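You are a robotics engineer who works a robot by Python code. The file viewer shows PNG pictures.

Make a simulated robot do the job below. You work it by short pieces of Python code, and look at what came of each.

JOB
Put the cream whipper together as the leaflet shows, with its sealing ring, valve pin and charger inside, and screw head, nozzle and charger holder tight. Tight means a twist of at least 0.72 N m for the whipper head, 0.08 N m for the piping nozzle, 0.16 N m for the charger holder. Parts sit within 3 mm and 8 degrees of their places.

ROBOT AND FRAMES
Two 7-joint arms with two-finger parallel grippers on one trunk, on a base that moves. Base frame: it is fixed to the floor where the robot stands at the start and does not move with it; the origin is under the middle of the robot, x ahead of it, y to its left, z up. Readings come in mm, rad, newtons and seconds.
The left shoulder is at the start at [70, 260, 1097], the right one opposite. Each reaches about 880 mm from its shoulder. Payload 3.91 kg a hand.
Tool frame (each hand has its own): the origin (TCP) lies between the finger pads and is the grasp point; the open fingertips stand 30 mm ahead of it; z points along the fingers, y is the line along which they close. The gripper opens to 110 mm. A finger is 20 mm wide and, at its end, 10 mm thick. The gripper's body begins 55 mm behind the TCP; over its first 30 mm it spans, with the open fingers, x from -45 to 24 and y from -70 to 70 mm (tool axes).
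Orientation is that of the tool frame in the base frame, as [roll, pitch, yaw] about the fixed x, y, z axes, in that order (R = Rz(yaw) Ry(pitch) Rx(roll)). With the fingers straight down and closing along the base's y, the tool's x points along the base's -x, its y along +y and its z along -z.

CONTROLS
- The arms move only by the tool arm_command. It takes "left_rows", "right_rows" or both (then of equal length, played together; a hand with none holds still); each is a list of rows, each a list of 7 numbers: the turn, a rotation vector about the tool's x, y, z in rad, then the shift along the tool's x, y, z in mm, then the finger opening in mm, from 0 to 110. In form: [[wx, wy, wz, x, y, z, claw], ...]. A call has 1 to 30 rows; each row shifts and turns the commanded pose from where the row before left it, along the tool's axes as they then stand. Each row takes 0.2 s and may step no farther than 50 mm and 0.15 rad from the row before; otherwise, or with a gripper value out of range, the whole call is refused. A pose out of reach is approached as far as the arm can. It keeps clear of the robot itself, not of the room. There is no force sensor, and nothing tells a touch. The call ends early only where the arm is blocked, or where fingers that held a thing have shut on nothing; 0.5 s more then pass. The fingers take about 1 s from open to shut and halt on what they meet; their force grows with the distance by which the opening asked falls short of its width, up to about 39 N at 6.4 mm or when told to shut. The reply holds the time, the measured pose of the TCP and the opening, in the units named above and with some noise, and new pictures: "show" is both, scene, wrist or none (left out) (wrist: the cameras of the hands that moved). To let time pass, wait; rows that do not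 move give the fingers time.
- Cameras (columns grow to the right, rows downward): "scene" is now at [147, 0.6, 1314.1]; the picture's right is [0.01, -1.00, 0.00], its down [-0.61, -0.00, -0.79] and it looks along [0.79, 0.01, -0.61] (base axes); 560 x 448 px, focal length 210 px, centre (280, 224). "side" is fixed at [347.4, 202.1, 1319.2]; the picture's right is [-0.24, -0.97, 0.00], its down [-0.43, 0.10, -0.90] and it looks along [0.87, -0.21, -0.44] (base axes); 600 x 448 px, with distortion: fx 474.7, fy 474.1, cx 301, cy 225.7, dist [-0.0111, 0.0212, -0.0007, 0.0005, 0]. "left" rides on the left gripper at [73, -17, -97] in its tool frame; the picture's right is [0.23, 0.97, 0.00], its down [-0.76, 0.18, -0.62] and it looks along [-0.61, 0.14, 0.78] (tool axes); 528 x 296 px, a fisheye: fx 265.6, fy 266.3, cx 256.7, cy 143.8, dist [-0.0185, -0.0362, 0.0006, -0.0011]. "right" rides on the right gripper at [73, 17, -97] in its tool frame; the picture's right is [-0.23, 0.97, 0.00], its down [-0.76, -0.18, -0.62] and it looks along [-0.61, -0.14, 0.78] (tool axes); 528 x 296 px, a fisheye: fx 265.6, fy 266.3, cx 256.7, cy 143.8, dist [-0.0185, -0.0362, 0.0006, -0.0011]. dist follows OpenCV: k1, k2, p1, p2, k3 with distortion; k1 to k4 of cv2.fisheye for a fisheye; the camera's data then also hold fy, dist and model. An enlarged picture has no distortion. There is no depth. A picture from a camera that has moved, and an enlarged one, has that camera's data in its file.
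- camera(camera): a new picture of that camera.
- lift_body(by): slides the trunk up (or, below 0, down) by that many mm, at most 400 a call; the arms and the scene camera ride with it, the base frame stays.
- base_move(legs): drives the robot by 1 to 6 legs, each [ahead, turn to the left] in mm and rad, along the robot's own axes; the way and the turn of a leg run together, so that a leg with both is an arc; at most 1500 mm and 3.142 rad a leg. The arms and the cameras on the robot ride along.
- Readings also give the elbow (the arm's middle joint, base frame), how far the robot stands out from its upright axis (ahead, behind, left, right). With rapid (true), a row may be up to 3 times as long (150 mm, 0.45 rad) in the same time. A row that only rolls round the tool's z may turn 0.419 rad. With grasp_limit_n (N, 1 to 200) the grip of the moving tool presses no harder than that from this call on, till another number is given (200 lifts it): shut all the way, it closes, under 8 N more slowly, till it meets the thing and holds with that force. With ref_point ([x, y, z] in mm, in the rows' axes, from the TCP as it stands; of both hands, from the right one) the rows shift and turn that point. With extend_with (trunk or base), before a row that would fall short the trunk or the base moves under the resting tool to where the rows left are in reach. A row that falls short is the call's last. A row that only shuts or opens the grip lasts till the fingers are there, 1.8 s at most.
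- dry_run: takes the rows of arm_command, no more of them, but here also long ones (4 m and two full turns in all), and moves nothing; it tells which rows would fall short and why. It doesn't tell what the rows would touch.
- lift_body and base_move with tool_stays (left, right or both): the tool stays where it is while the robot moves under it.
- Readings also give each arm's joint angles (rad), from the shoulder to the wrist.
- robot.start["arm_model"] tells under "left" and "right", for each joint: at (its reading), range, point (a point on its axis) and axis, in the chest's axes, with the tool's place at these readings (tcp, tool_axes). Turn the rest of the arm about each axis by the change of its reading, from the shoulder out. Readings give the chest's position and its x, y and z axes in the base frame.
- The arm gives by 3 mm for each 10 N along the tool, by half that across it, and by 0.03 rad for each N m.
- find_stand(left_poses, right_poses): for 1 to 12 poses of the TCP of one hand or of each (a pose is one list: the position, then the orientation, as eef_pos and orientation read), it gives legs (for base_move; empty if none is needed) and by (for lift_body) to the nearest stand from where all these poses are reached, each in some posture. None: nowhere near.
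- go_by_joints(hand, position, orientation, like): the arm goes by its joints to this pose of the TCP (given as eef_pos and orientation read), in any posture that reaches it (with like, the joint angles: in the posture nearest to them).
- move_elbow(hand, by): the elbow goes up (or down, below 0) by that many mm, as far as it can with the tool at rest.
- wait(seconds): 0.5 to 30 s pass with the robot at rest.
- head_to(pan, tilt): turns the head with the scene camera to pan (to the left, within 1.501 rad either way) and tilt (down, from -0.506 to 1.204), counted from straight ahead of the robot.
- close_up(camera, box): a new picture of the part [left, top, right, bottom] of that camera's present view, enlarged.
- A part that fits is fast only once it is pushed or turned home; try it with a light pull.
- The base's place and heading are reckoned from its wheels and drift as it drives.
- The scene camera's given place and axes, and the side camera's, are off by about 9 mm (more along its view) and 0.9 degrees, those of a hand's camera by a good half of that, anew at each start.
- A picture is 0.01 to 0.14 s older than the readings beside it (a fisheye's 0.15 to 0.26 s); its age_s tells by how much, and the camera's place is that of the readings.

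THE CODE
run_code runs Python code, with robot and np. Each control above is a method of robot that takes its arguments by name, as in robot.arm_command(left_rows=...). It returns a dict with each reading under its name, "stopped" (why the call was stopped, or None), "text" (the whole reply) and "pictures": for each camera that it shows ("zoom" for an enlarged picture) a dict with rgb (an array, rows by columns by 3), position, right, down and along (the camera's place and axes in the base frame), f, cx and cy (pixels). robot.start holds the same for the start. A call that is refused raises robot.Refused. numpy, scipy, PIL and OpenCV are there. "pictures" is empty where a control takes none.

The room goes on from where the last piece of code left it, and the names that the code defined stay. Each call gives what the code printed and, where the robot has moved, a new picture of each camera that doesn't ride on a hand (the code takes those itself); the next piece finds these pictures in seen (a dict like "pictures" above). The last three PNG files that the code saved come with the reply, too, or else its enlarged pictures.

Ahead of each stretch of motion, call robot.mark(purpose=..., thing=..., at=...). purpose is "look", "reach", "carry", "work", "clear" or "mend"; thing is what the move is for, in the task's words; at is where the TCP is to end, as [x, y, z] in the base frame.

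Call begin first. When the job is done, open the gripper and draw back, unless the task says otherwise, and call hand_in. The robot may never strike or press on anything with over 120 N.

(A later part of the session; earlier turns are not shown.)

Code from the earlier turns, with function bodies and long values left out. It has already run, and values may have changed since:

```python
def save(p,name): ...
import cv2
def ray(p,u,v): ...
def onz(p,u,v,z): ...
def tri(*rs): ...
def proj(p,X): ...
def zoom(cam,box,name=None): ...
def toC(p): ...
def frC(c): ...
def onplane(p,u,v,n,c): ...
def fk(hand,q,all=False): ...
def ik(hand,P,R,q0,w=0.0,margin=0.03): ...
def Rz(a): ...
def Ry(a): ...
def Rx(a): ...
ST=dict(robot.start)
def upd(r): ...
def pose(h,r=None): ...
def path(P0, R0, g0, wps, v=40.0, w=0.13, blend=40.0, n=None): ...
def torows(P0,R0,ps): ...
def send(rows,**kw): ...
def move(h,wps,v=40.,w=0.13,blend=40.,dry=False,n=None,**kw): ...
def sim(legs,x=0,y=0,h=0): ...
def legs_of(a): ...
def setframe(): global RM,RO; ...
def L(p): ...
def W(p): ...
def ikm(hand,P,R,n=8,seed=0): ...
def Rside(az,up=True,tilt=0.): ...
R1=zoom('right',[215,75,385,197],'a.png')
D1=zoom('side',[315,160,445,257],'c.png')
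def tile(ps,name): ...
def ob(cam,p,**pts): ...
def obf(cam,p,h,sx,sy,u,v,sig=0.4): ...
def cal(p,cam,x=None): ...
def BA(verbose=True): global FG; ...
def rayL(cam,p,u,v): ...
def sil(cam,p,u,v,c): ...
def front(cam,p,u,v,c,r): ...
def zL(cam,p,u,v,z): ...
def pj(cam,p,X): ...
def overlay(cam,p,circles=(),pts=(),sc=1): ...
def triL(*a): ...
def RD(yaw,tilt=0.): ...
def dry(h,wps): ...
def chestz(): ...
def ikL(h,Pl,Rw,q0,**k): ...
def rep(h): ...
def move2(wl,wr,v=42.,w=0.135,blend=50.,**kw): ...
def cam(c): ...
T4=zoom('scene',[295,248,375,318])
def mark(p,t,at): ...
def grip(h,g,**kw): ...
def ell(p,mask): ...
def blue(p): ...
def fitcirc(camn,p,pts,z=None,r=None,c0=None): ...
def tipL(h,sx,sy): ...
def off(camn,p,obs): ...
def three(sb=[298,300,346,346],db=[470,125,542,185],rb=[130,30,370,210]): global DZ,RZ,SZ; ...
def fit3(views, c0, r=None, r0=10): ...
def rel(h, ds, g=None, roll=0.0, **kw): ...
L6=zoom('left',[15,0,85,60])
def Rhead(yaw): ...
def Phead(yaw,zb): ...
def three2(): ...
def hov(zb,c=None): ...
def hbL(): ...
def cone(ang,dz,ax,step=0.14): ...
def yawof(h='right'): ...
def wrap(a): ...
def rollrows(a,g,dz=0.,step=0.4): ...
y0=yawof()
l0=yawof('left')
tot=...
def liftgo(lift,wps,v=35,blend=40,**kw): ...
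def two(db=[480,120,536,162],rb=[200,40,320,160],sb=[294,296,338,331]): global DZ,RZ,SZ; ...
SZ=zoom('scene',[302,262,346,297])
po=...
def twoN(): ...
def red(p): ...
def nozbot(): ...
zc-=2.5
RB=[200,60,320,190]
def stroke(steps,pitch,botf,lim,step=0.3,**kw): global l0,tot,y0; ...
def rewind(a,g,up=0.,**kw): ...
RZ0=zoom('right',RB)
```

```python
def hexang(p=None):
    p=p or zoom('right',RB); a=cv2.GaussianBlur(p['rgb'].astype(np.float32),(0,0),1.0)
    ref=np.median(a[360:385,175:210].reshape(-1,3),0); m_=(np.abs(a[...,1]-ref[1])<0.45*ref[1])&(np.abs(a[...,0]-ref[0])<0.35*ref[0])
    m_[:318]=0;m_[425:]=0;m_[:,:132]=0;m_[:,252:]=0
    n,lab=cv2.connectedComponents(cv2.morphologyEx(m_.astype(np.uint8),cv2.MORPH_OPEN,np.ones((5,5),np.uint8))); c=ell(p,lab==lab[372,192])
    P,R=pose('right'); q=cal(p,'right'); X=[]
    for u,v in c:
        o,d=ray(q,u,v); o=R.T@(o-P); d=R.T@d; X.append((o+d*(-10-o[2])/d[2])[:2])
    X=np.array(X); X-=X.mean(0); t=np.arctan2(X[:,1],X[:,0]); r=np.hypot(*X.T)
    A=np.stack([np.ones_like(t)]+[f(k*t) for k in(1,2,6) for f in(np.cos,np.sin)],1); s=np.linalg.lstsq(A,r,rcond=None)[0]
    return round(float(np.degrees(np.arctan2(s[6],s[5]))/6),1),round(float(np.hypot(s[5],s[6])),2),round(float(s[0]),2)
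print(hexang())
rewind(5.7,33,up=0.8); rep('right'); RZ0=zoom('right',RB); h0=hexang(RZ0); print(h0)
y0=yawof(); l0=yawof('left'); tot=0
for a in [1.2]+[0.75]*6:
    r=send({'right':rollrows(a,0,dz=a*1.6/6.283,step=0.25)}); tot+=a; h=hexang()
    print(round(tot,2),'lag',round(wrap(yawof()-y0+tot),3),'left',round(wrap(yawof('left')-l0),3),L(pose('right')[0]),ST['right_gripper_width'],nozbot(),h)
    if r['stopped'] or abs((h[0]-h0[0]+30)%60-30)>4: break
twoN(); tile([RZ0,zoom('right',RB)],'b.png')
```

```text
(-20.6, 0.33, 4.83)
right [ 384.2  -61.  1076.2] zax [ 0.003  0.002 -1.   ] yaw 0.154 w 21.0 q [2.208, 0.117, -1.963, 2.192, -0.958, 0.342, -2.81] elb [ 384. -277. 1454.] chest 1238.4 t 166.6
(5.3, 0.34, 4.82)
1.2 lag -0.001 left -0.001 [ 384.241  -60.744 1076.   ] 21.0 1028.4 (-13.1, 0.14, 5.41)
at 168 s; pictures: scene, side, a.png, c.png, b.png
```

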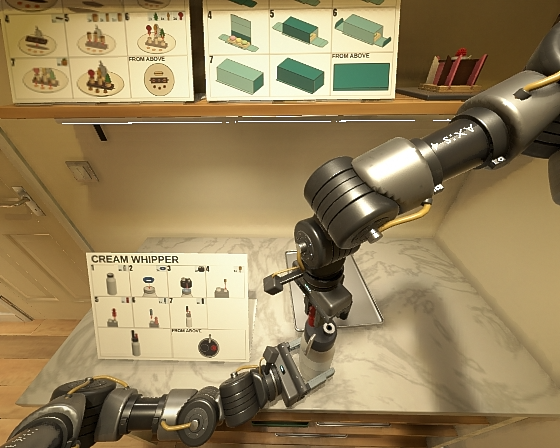

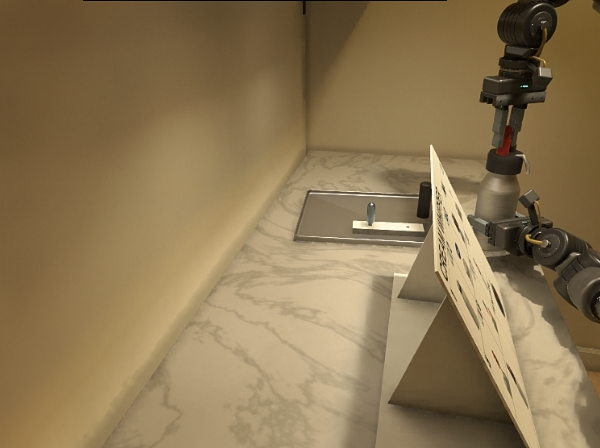

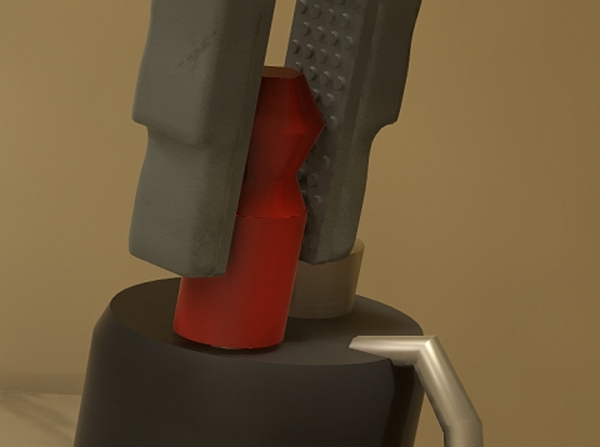

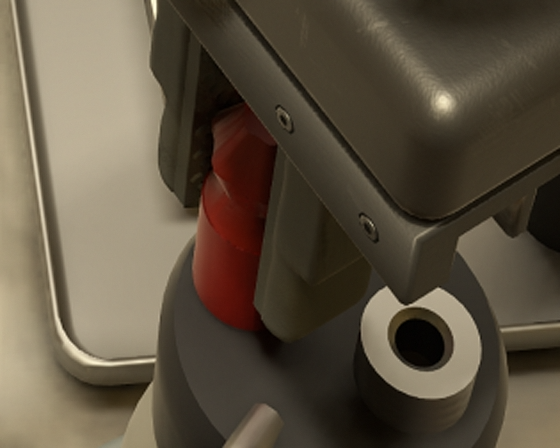

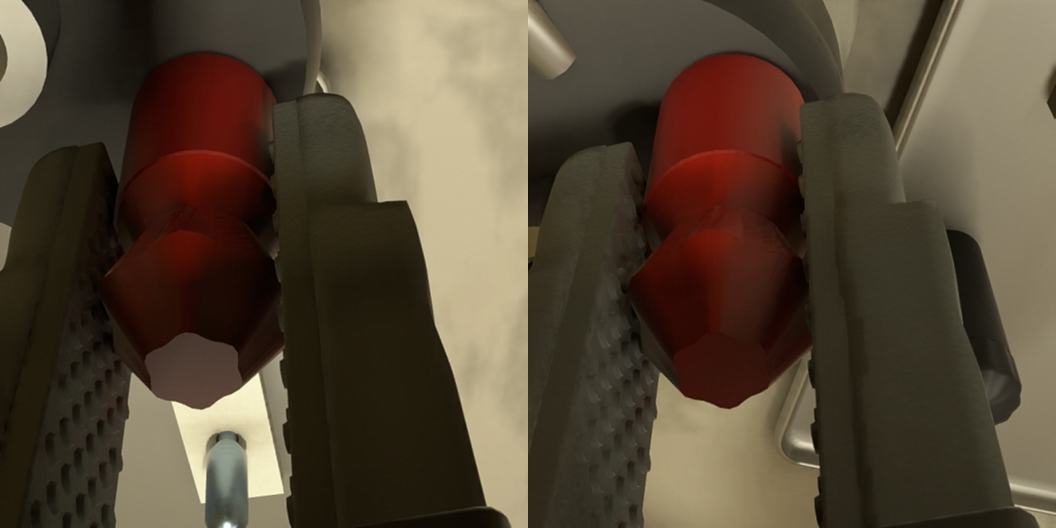

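```python
def stepn(a,pitch=1.5,botf=None,**kw):
    global tot
    r=send({'right':rollrows(a,0,dz=a*pitch/6.283,step=0.2)},**kw); tot+=a
    print(round(tot,2),'lag',round(wrap(yawof()-y0+tot),3),'left',round(wrap(yawof('left')-l0),3),L(pose('right')[0]),ST['right_gripper_width'],botf() if botf else None)
def bright(p,g=0.55): return {'rgb':(255*(p['rgb']/255.)**g).astype(np.uint8)}
stepn(0.8,botf=nozbot); twoN(); RZ1=zoom('right',RB); print(hexang(RZ1)); tile([bright(RZ0),bright(RZ1)],'b.png')
```

```text
2.0 lag -0.004 left -0.003 [ 384.635  -61.776 1075.7  ] 21.0 1028.9
(7.4, 0.62, 5.16)
at 169 s; pictures: scene, side, a.png, c.png, b.png
```

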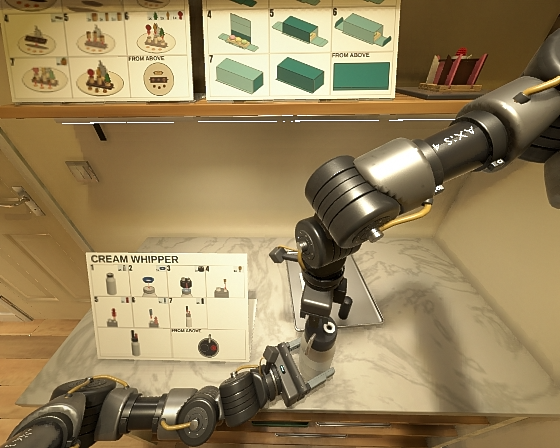

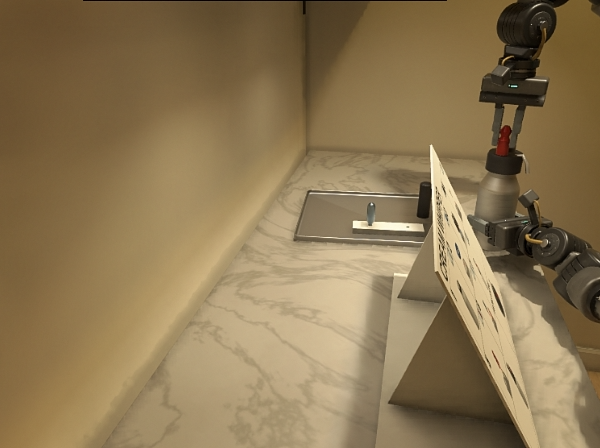

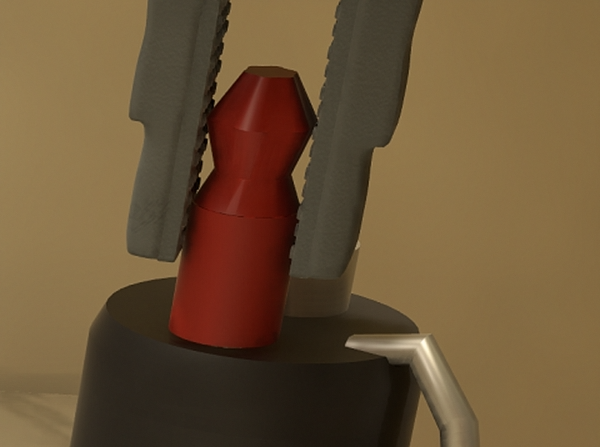

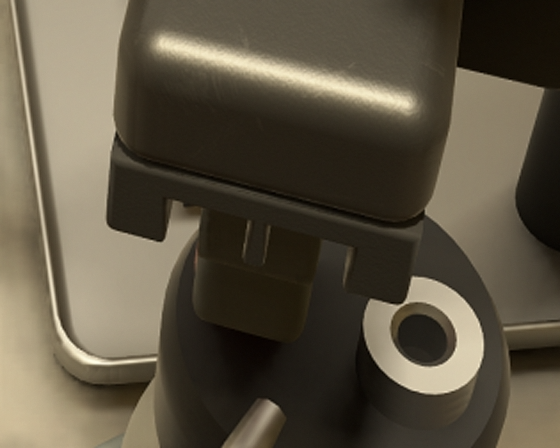

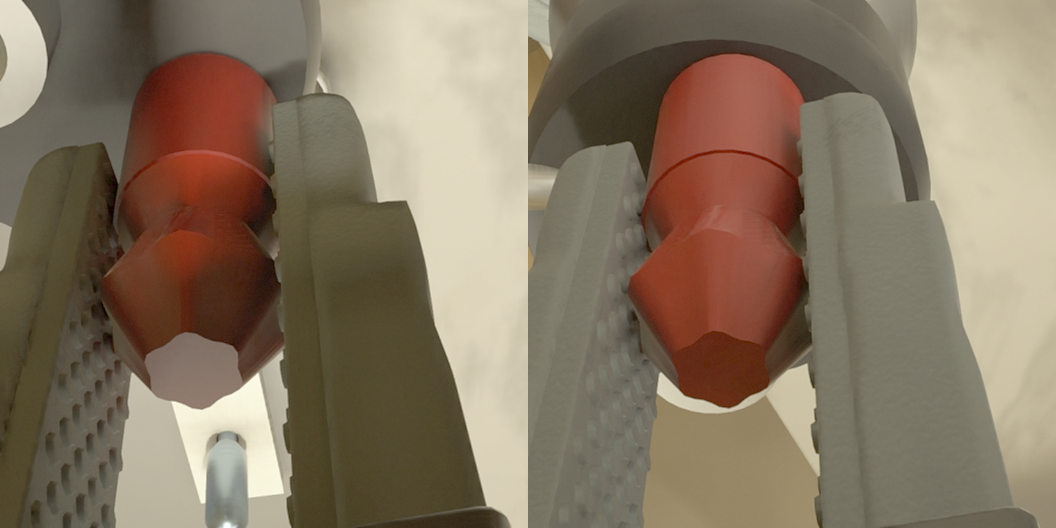

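```python
stepn(1.85,botf=nozbot); twoN(); RZ1=zoom('right',RB); print(hexang(RZ1)); tile([bright(RZ0),bright(RZ1)],'b.png')
```

```text
3.85 lag -0.004 left -0.001 [ 384.783  -60.033 1075.6  ] 21.0 1028.6
(2.2, 0.61, 5.07)
at 172 s; pictures: scene, side, a.png, c.png, b.png
```

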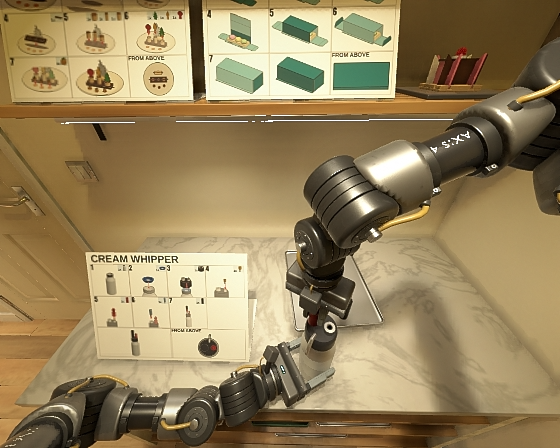

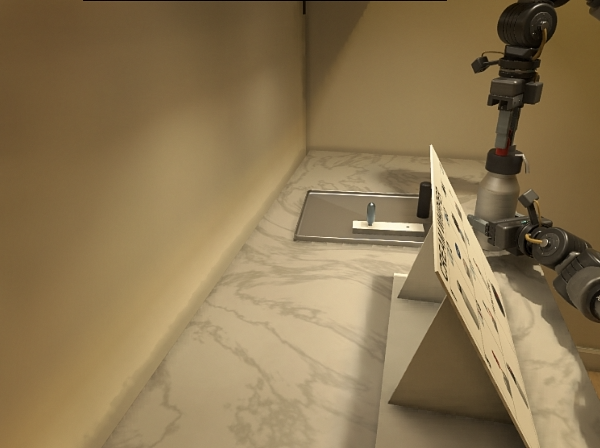

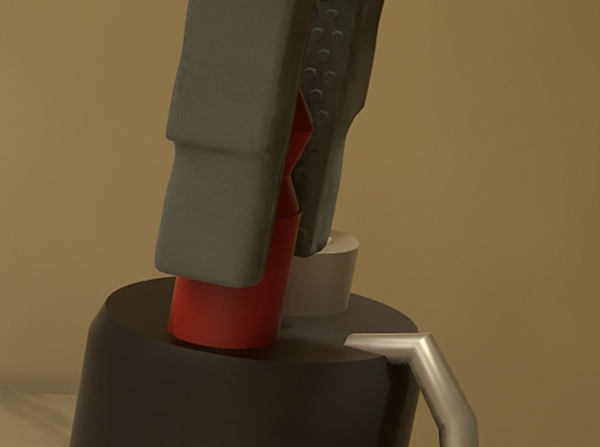

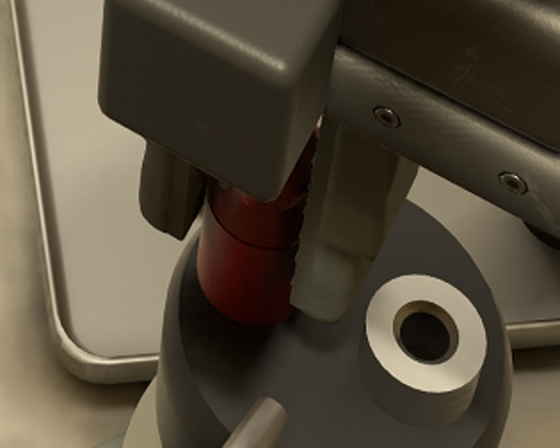

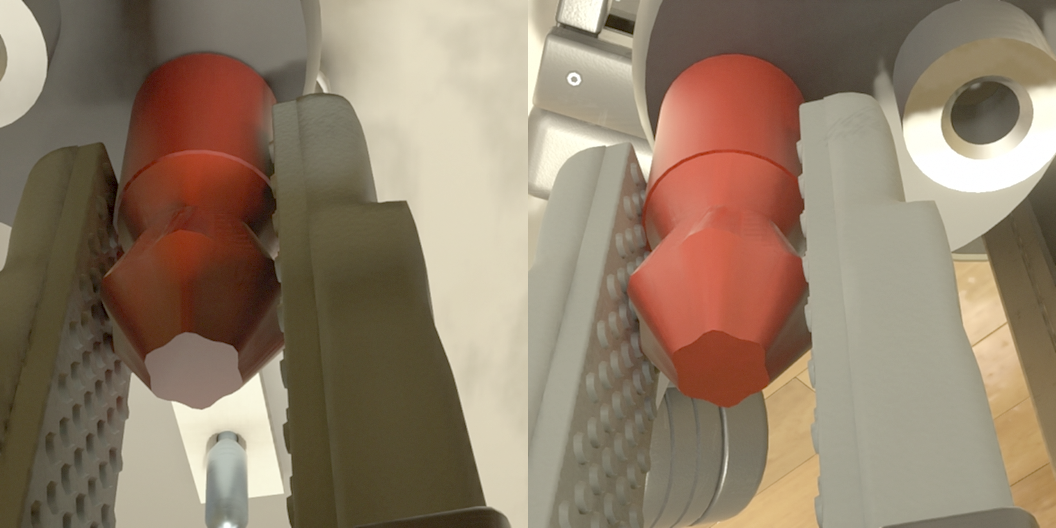

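```python
stepn(0.9,botf=nozbot); twoN(); RZ1=zoom('right',RB); print(hexang(RZ1)); tile([bright(RZ0),bright(RZ1)],'b.png')
```

```text
4.75 lag -0.002 left -0.002 [ 385.057  -59.454 1074.6  ] 21.0 1027.3
(1.7, 0.6, 5.12)
at 173 s; pictures: scene, side, a.png, c.png, b.png
```

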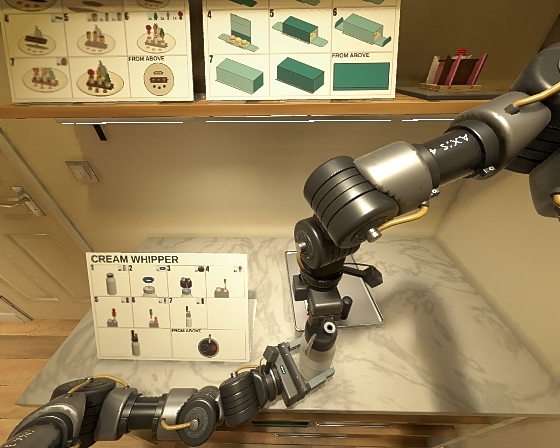

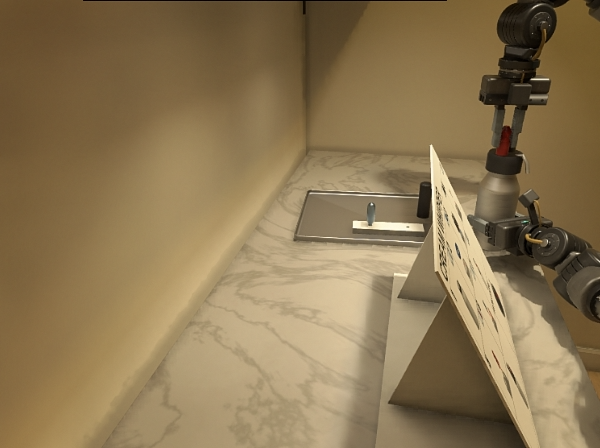

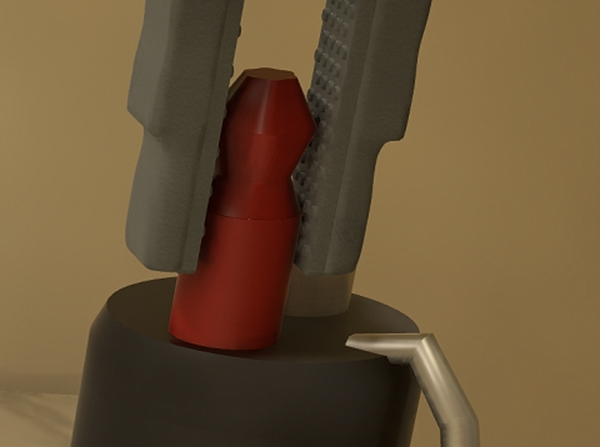

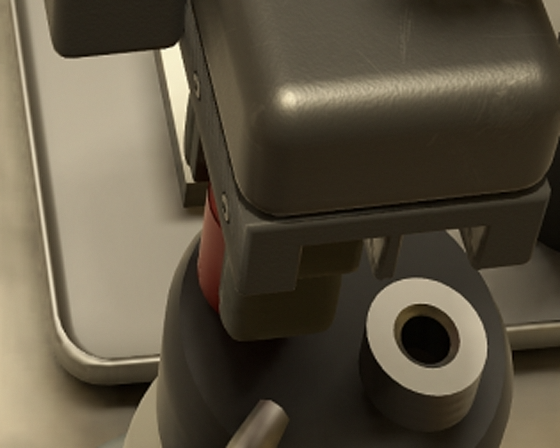

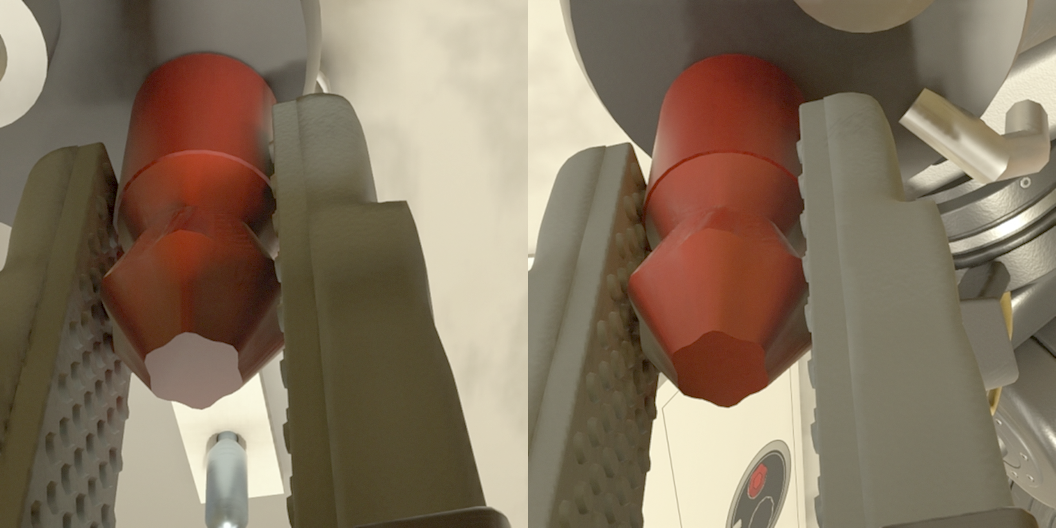

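```python
rewind(3.14,33,up=0.6); rep('right'); RZ0=zoom('right',RB)
y0=yawof(); l0=yawof('left'); tot=0
r=send({'right':rollrows(2.6,0,dz=0.6,step=0.29)}); tot+=2.6
print('lag',round(wrap(yawof()-y0+tot),3),'left',round(wrap(yawof('left')-l0),3)); RZ1=zoom('right',RB)
stepn(0.35,botf=nozbot); twoN(); RZ2=zoom('right',RB); tile([bright(RZ0),bright(RZ1),bright(RZ2)],'b.png')
```

```text
right [ 384.4  -59.4 1077.9] zax [ 0.003 -0.001 -1.   ] yaw -1.456 w 21.0 q [2.175, 0.129, -1.916, 2.187, -1.016, 0.346, -1.204] elb [ 390. -280. 1447.] chest 1237.8 t 177.7
lag 0.001 left 0.001
2.95 lag -0.002 left 0.001 [ 384.239  -60.968 1076.5  ] 20.6 1027.1
at 181 s; pictures: scene, side, a.png, c.png, b.png
```

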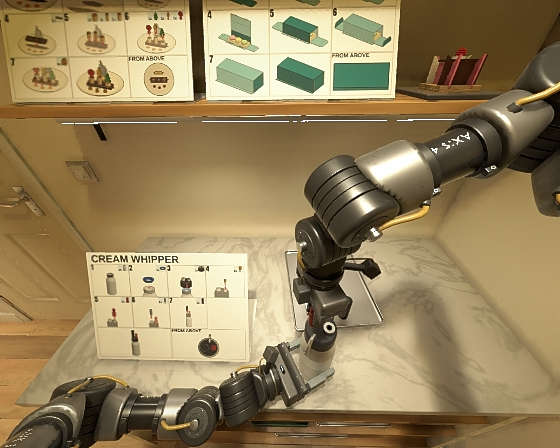

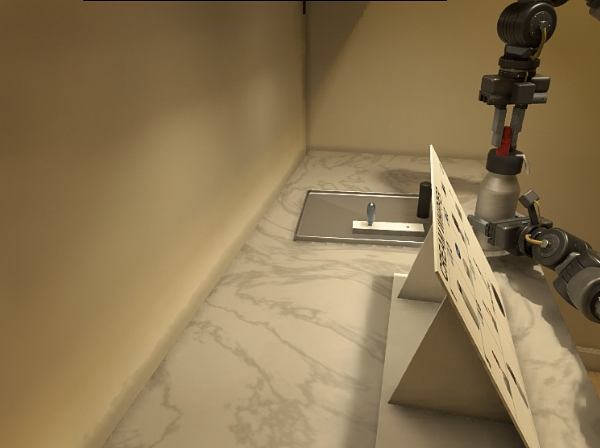

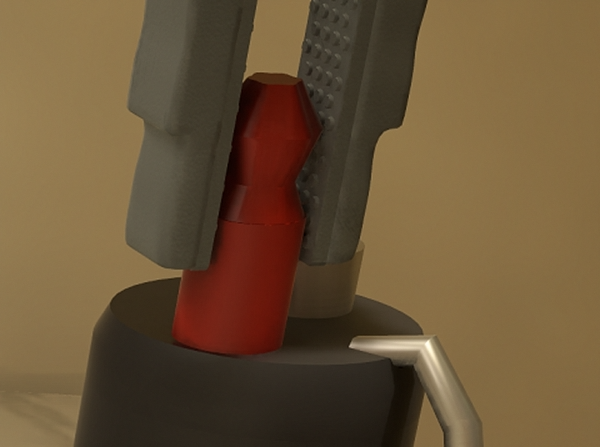

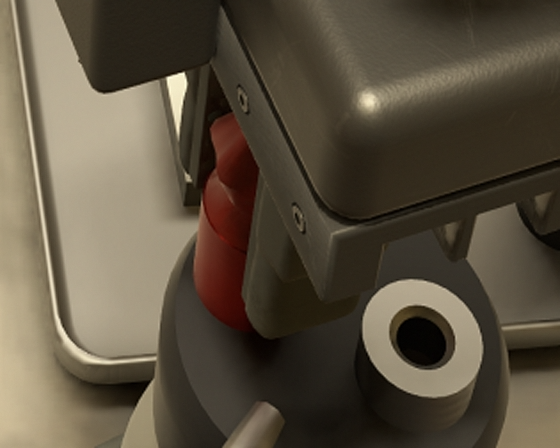

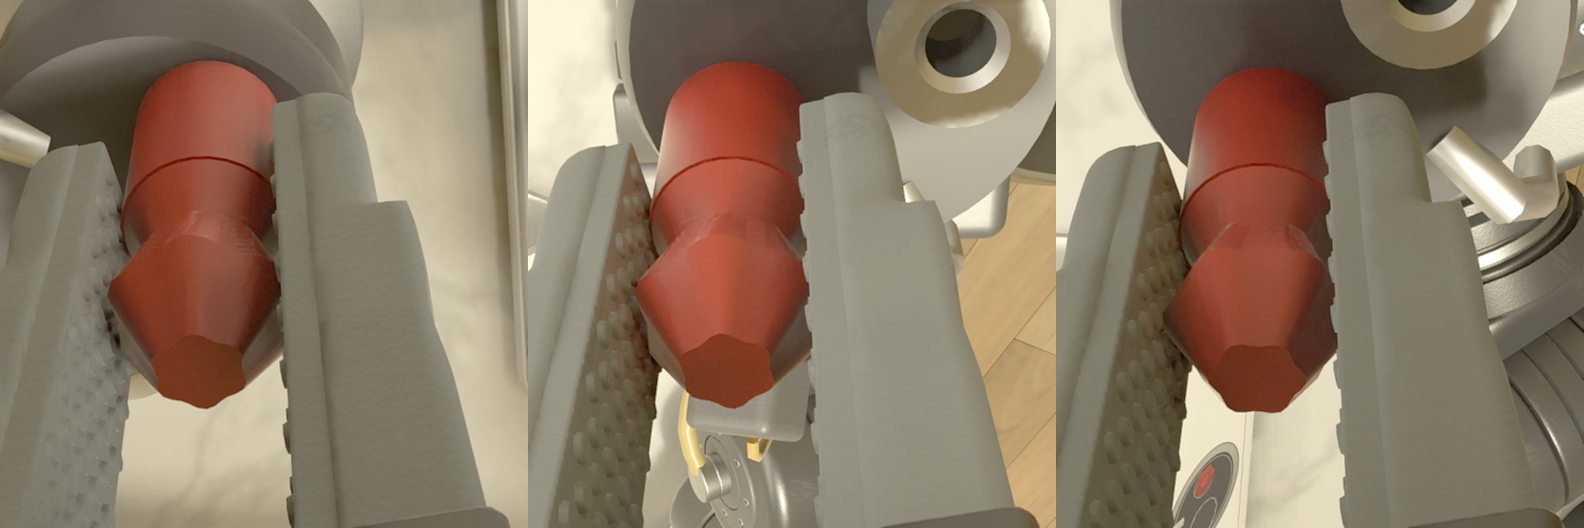

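```python
grip('right',0,grasp_limit_n=30); print('lag',round(wrap(yawof()-y0+tot),3),'left',round(wrap(yawof('left')-l0),3),ST['right_gripper_width']); RZ0=zoom('right',RB)
stepn(0.14,botf=nozbot); RZ1=zoom('right',RB)
stepn(0.14,botf=nozbot); twoN(); RZ2=zoom('right',RB); tile([bright(RZ0),bright(RZ1),bright(RZ2)],'b.png'); rep('right'); rep('left')
```

```text
lag -0.002 left -0.001 20.1
3.09 lag 0.008 left -0.005 [ 383.108  -62.524 1076.   ] 20.1 1027.5
3.23 lag 0.015 left -0.015 [ 384.736  -60.391 1075.8  ] 20.2 1026.9
right [ 384.7  -60.4 1075.8] zax [-0.    -0.003 -1.   ] yaw 1.612 w 20.2 q [2.098, 0.152, -1.819, 2.183, -1.136, 0.337, 1.998] elb [ 404. -286. 1423.] chest 1237.7 t 183.0
left [370.9 -70.5 879.5] zax [ 0.434 -0.892 -0.126] yaw 2.097 w 77.6 q [0.546, 0.464, -1.625, 1.99, 0.382, -0.288, -2.621] elb [254. 402. 935.] chest 1237.7 t 183.0
at 183 s; pictures: scene, side, a.png, c.png, b.png
```

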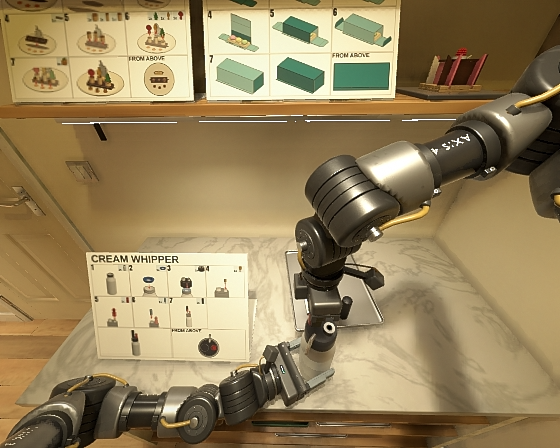

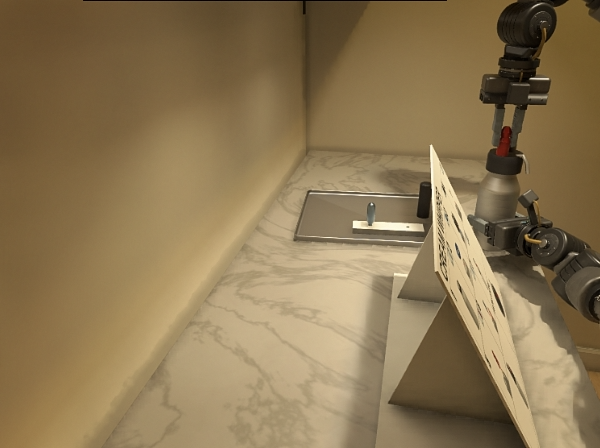

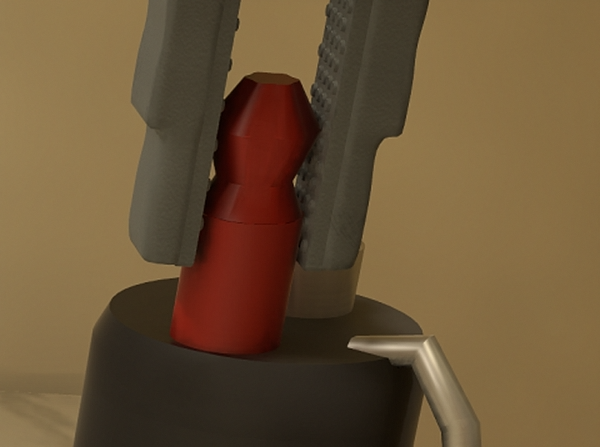

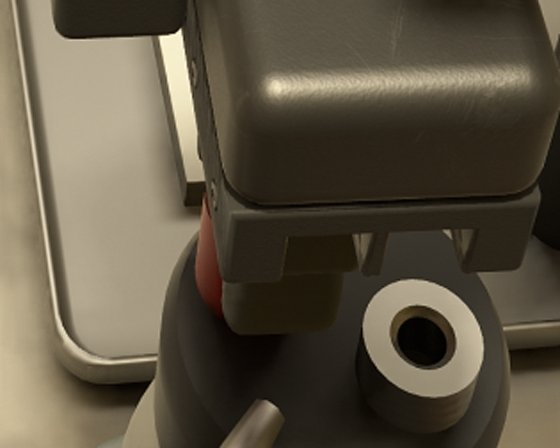

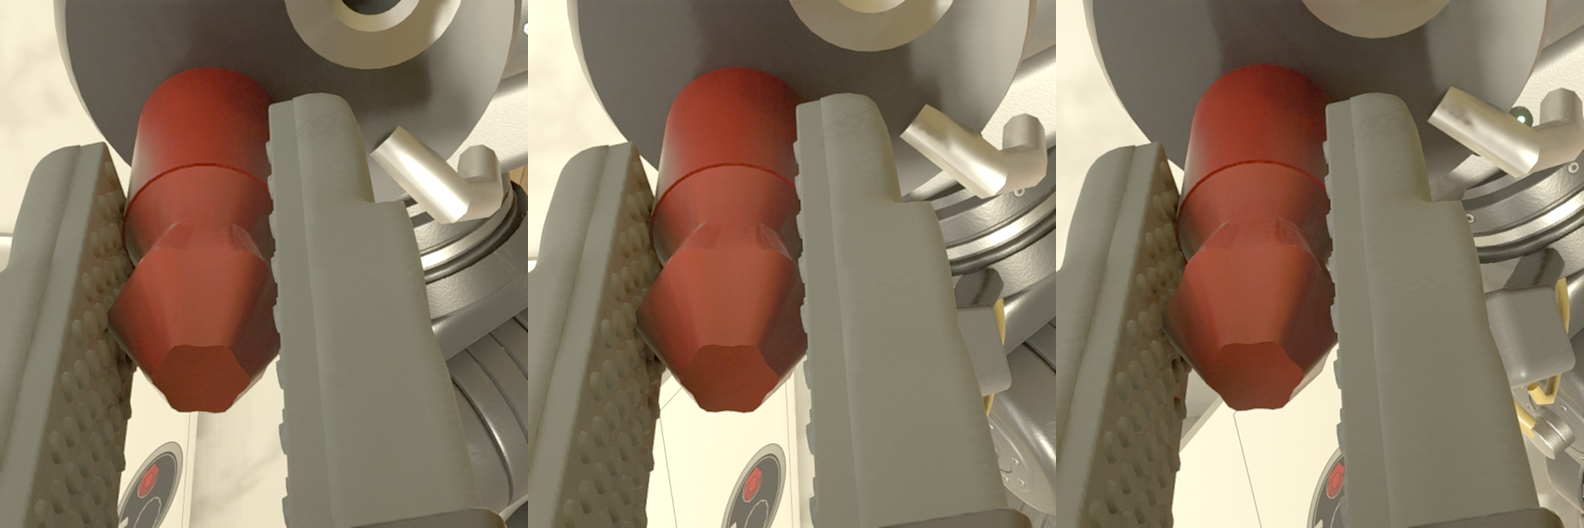

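```python
ch=triL(('scene',T4,631.5-528,162),('side',D1,260,213),('right',R1,317,323),('left',L6,256,404)); print(ch); ch=ch[0]
print([sil('side',D1,*q,ch) for q in((260.5,195),(241.5,215),(278.5,215),(239,270),(276,272),(247,295),(264,295))])
mark('reach','charger',[ch[0]+1,ch[1],892])
send({'right':[[0,0,-0.015,0,0,-0.5,34],[0,0,0,0,0,0,34],[0,0,0,0,0,0,34]]})
wps=[(W([385,-60.5,1140]),RD(-4.5),36),(W([560,-76,1070]),RD(-3.4),36),(W([ch[0]+1,ch[1],975]),RD(-2.7),36),(W([ch[0]+1,ch[1],922]),None,36)]
print(dry('right',wps)); liftgo([6,14],wps,v=35,blend=25); rep('right')
LZ=zoom('left',[20,0,90,70]); RZ=zoom('right',[200,40,320,190]); DZ=zoom('side',[340,180,404,230]); tile([LZ,DZ],'a.png'); save(overlay('right',RZ,[(ch,9)]),'b.png')
S9=zoom('scene',[298,304,346,343]); D11=zoom('side',[478,118,542,166]); tile([S9,D11],'c.png')
```

```text
(array([635.108, -79.48 , 884.818]), [1.0966295684054905, 0.536320957728719, 0.9299746242036139, 2.05895881010262])
[array([  0.4, 893.8]), array([  9. , 882.6]), array([ -8.9, 883.8]), array([  8.6, 852.7]), array([ -9.6, 852.9]), array([  3.9, 839.2]), array([ -4.5, 839.8])]
every row is in reach
right [636.7 -77.4 923.6] zax [ 0.006  0.004 -1.   ] yaw -2.695 w 34.5 q [1.716, -0.058, -2.251, 1.016, -1.021, 0.468, -0.86] elb [ 446. -214. 1276.] chest 1239.2 t 188.5
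at 188 s; pictures: scene, side, a.png, b.png, c.png
```

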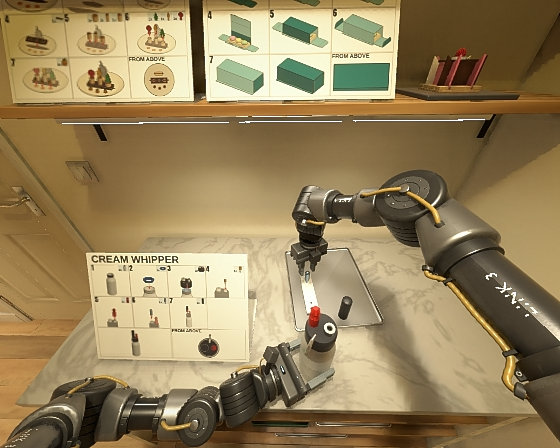

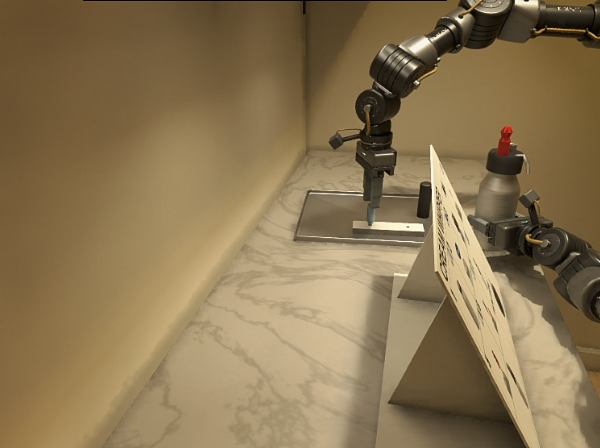

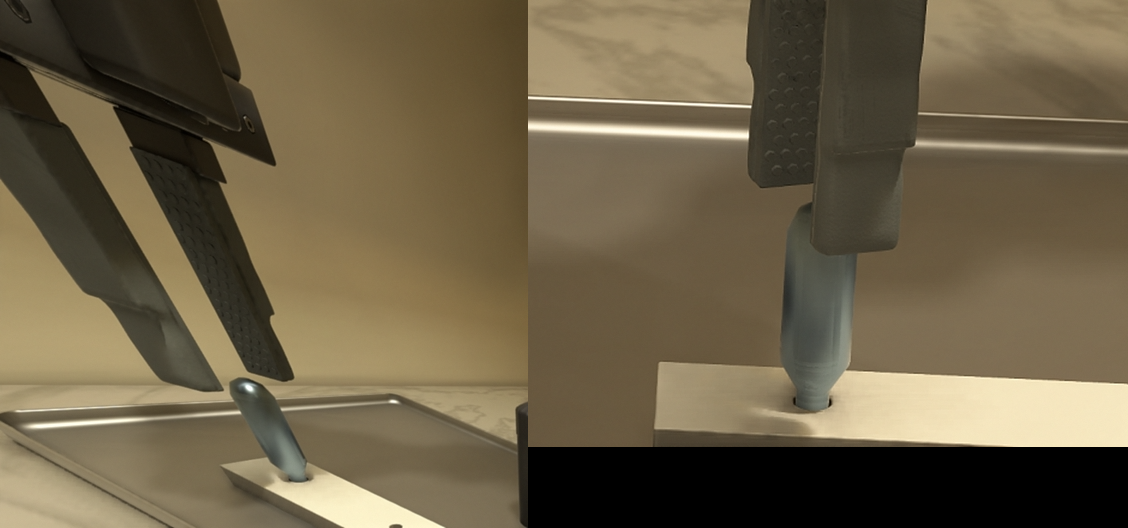

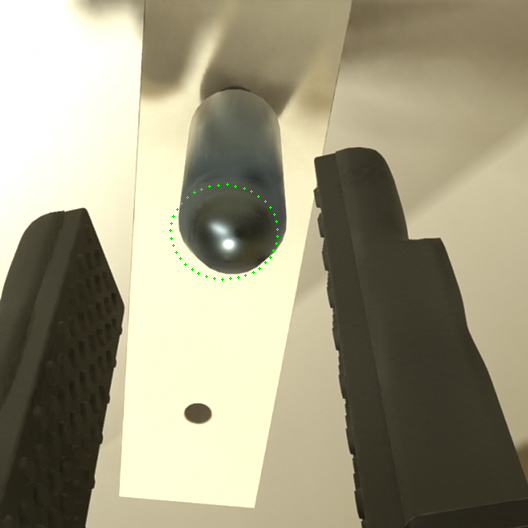

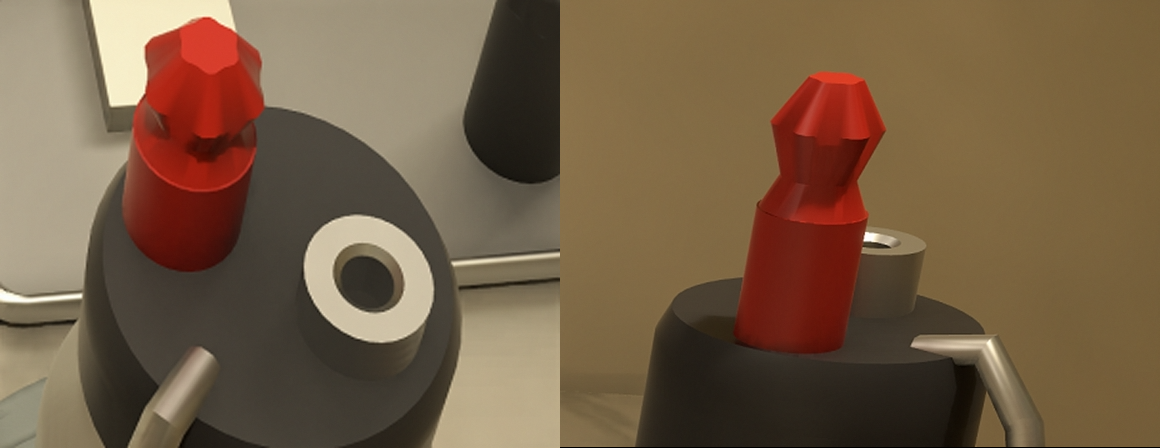

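```python
IP=triL(('scene',S9,368.5,277),('side',D11,872-560,241))[0]; print('inlet',IP)
c2=zL('right',RZ,233,226,884.8); xt=RM.T@pose('right')[1][:,0]; tg=c2-0.8*xt; tg[2]=893; print(c2,tg)
move('right',[(W(tg+[0,0,12]),RD(-2.7),32),(W(tg),None,30)],v=12); grip('right',0,grasp_limit_n=18); rep('right')
LZ=zoom('left',[20,0,90,70]); RZ=zoom('right',[200,40,320,190]); tile([LZ,RZ],'a.png')
```

```text
inlet [ 364.497  -90.334 1041.52 ]
[636.77 -80.67 884.8 ] [636.048 -81.015 893.   ]
right [635.1 -80.8 893.1] zax [-0.006  0.005 -1.   ] yaw -2.702 w 16.7 q [1.658, -0.07, -2.274, 0.962, -0.998, 0.463, -0.871] elb [ 447. -210. 1252.] chest 1239.1 t 191.4
at 191 s; pictures: scene, side, a.png
```

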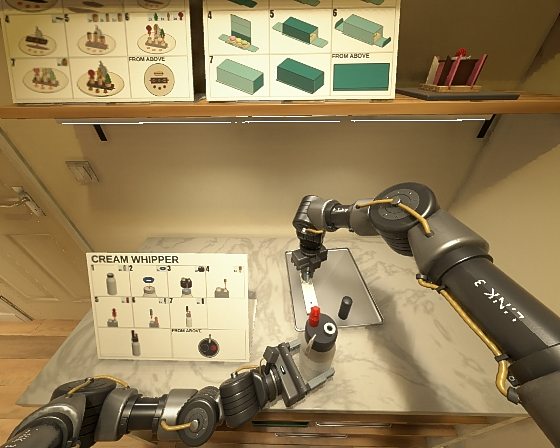

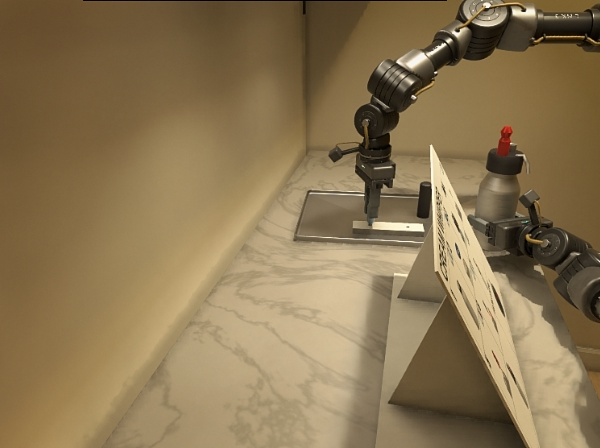

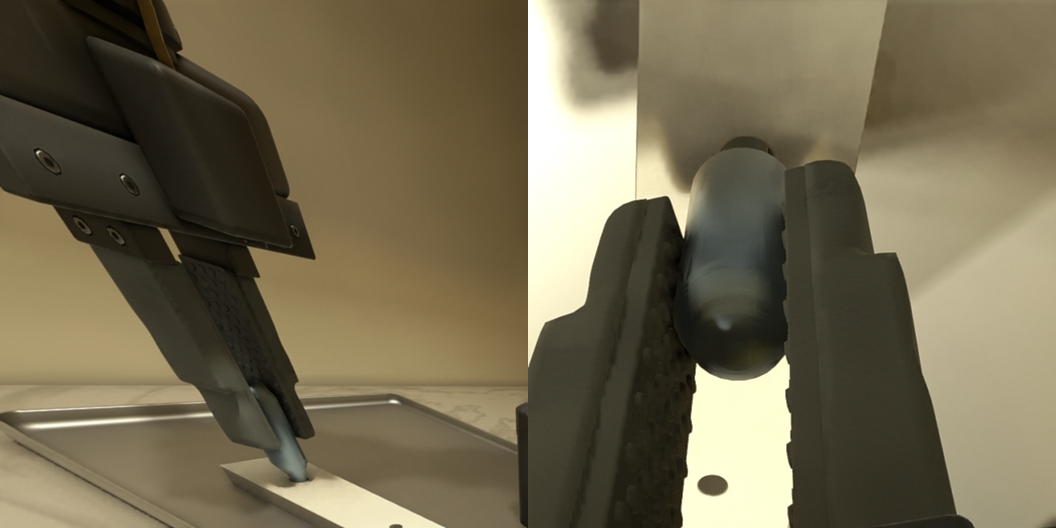

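```python
mark('carry','charger',[365,-90.2,1098])
wps=[(W([625,-84,1010]),RD(-2.7),None),(W([440,-100,1155]),None,None),(W([365,-90.2,1145]),None,None),(W([365,-90.2,1116]),None,None)]
liftgo([4,8,12],wps,v=33,blend=25); rep('right')
def twoC(): two(db=[478,108,542,156],rb=[190,30,310,160],sb=[302,300,354,342])
twoC()
```

```text
right [ 365.   -91.2 1116. ] zax [-0.002 -0.006 -1.   ] yaw -2.702 w 16.7 q [2.187, 0.251, -1.752, 2.292, -1.15, 0.433, 0.068] elb [ 382. -323. 1451.] chest 1237.9 t 195.5
at 196 s; pictures: scene, side, a.png, b.png, c.png
```

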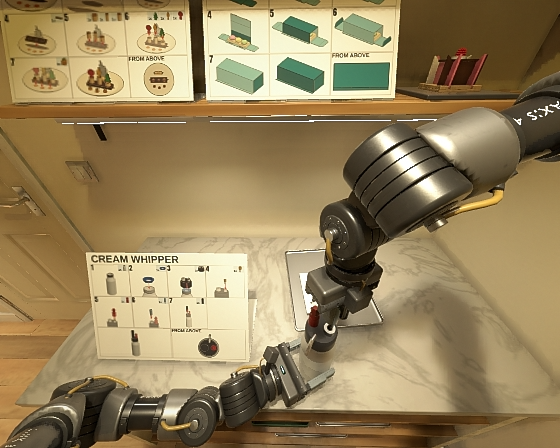

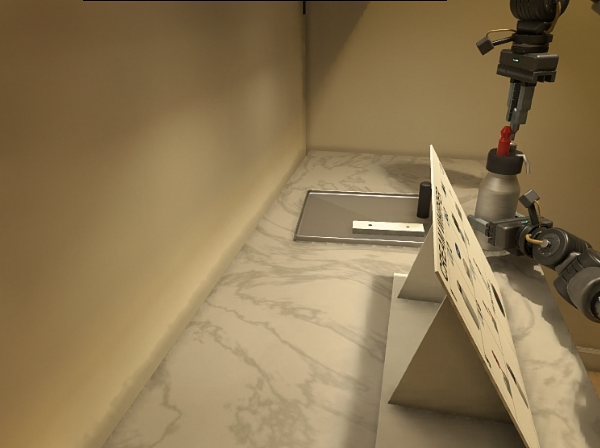

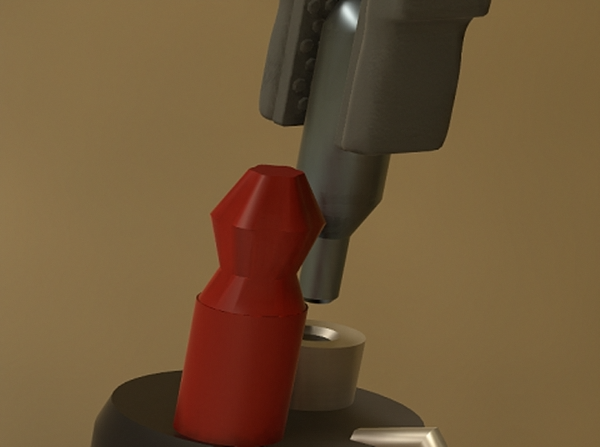

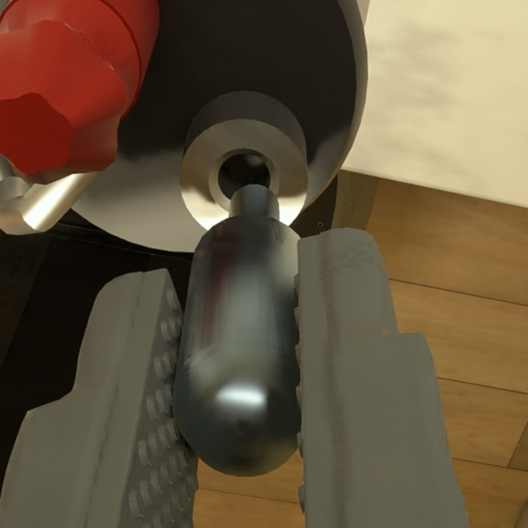

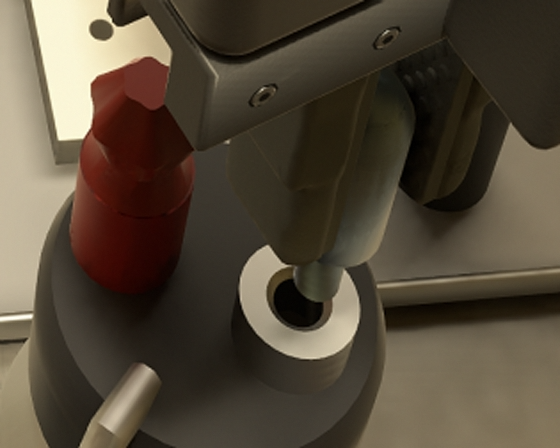

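```python
pi_=triL(('side',DZ,311.5,333),('scene',SZ,299.5,298)); ti=triL(('side',DZ,320,298),('scene',SZ,316,280)); print(pi_,ti,ti[0]-pi_[0])
oR=np.array([244,177])-pj('right',RZ,pi_[0])[0]; t2=triL(('side',DZ,320,298),('right',RZ,*(np.array([254.5,207])-oR))); print(t2[0]-pi_[0])
d=pi_[0]-(ti[0]+t2[0])/2; print(d)
rel('right',[[d[0]*.6,d[1]*.6,(d[2]+2.3)*.5],[d[0]*.3,d[1]*.3,(d[2]+2.3)*.5]]); rep('right'); twoC()
```

```text
(array([ 364.495,  -90.696, 1041.572]), [0.1316928835269271, 0.13169288352687325]) (array([ 363.941,  -92.666, 1048.96 ]), [0.08942945442094948, 0.08942945442087365]) [-0.554 -1.969  7.389]
[-1.132 -2.332  7.427]
[ 0.843  2.151 -7.408]
right [ 364.9  -89.7 1110.7] zax [-0.002 -0.006 -1.   ] yaw -2.702 w 16.7 q [2.175, 0.241, -1.758, 2.29, -1.15, 0.417, 0.072] elb [ 380. -321. 1447.] chest 1237.9 t 196.5
at 196 s; pictures: scene, side, a.png, b.png, c.png
```

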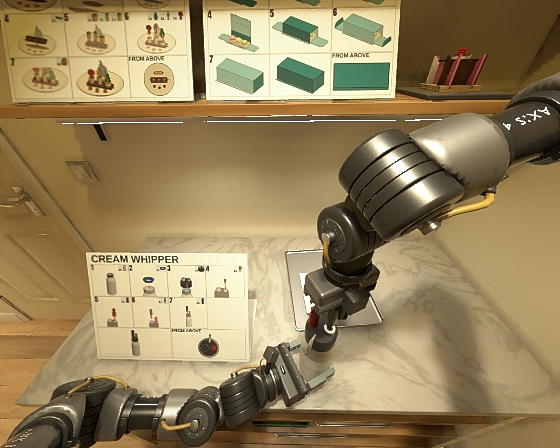

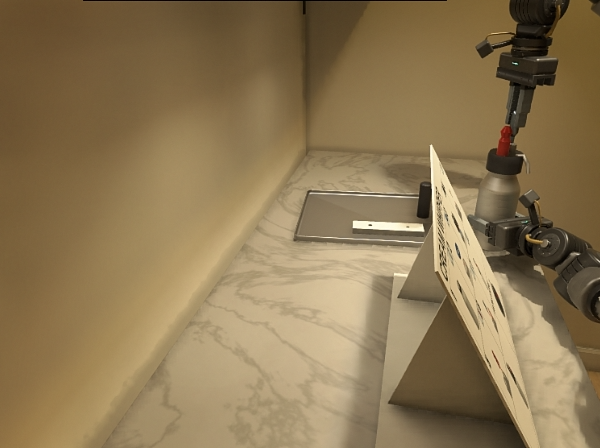

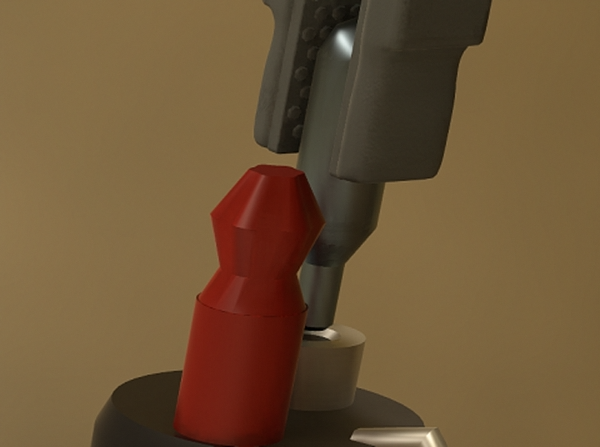

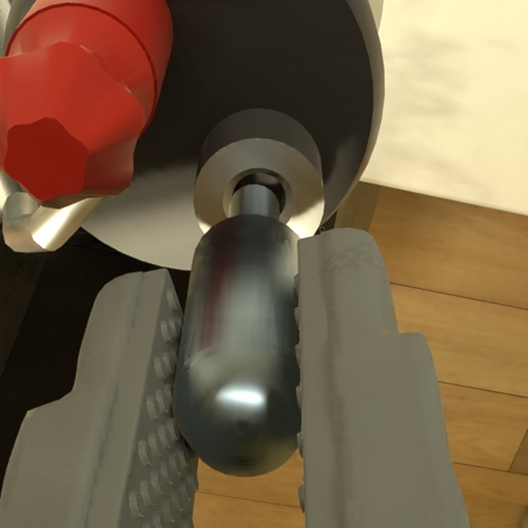

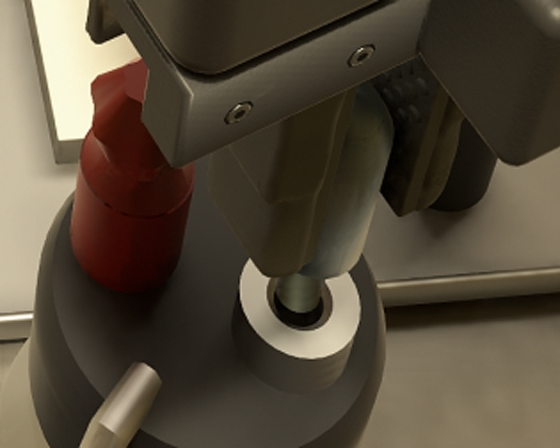

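```python
z0=L(pose('right')[0])[2]
rel('right',[[0.3,-0.3,-1.5],[0,0,-2.5],[0,0,-3],[0,0,-3],[0,0,-3],[0,0,-2]]); rep('right'); zc=z0-15; print('push',L(pose('right')[0])[2]-zc); twoC()
```

```text
right [ 364.8  -89.9 1094.9] zax [-0.002 -0.008 -1.   ] yaw -2.703 w 16.7 q [2.142, 0.229, -1.773, 2.295, -1.15, 0.375, 0.079] elb [ 390. -317. 1435.] chest 1237.9 t 198.0
push -0.7999999999999545
at 198 s; pictures: scene, side, a.png, b.png, c.png
```

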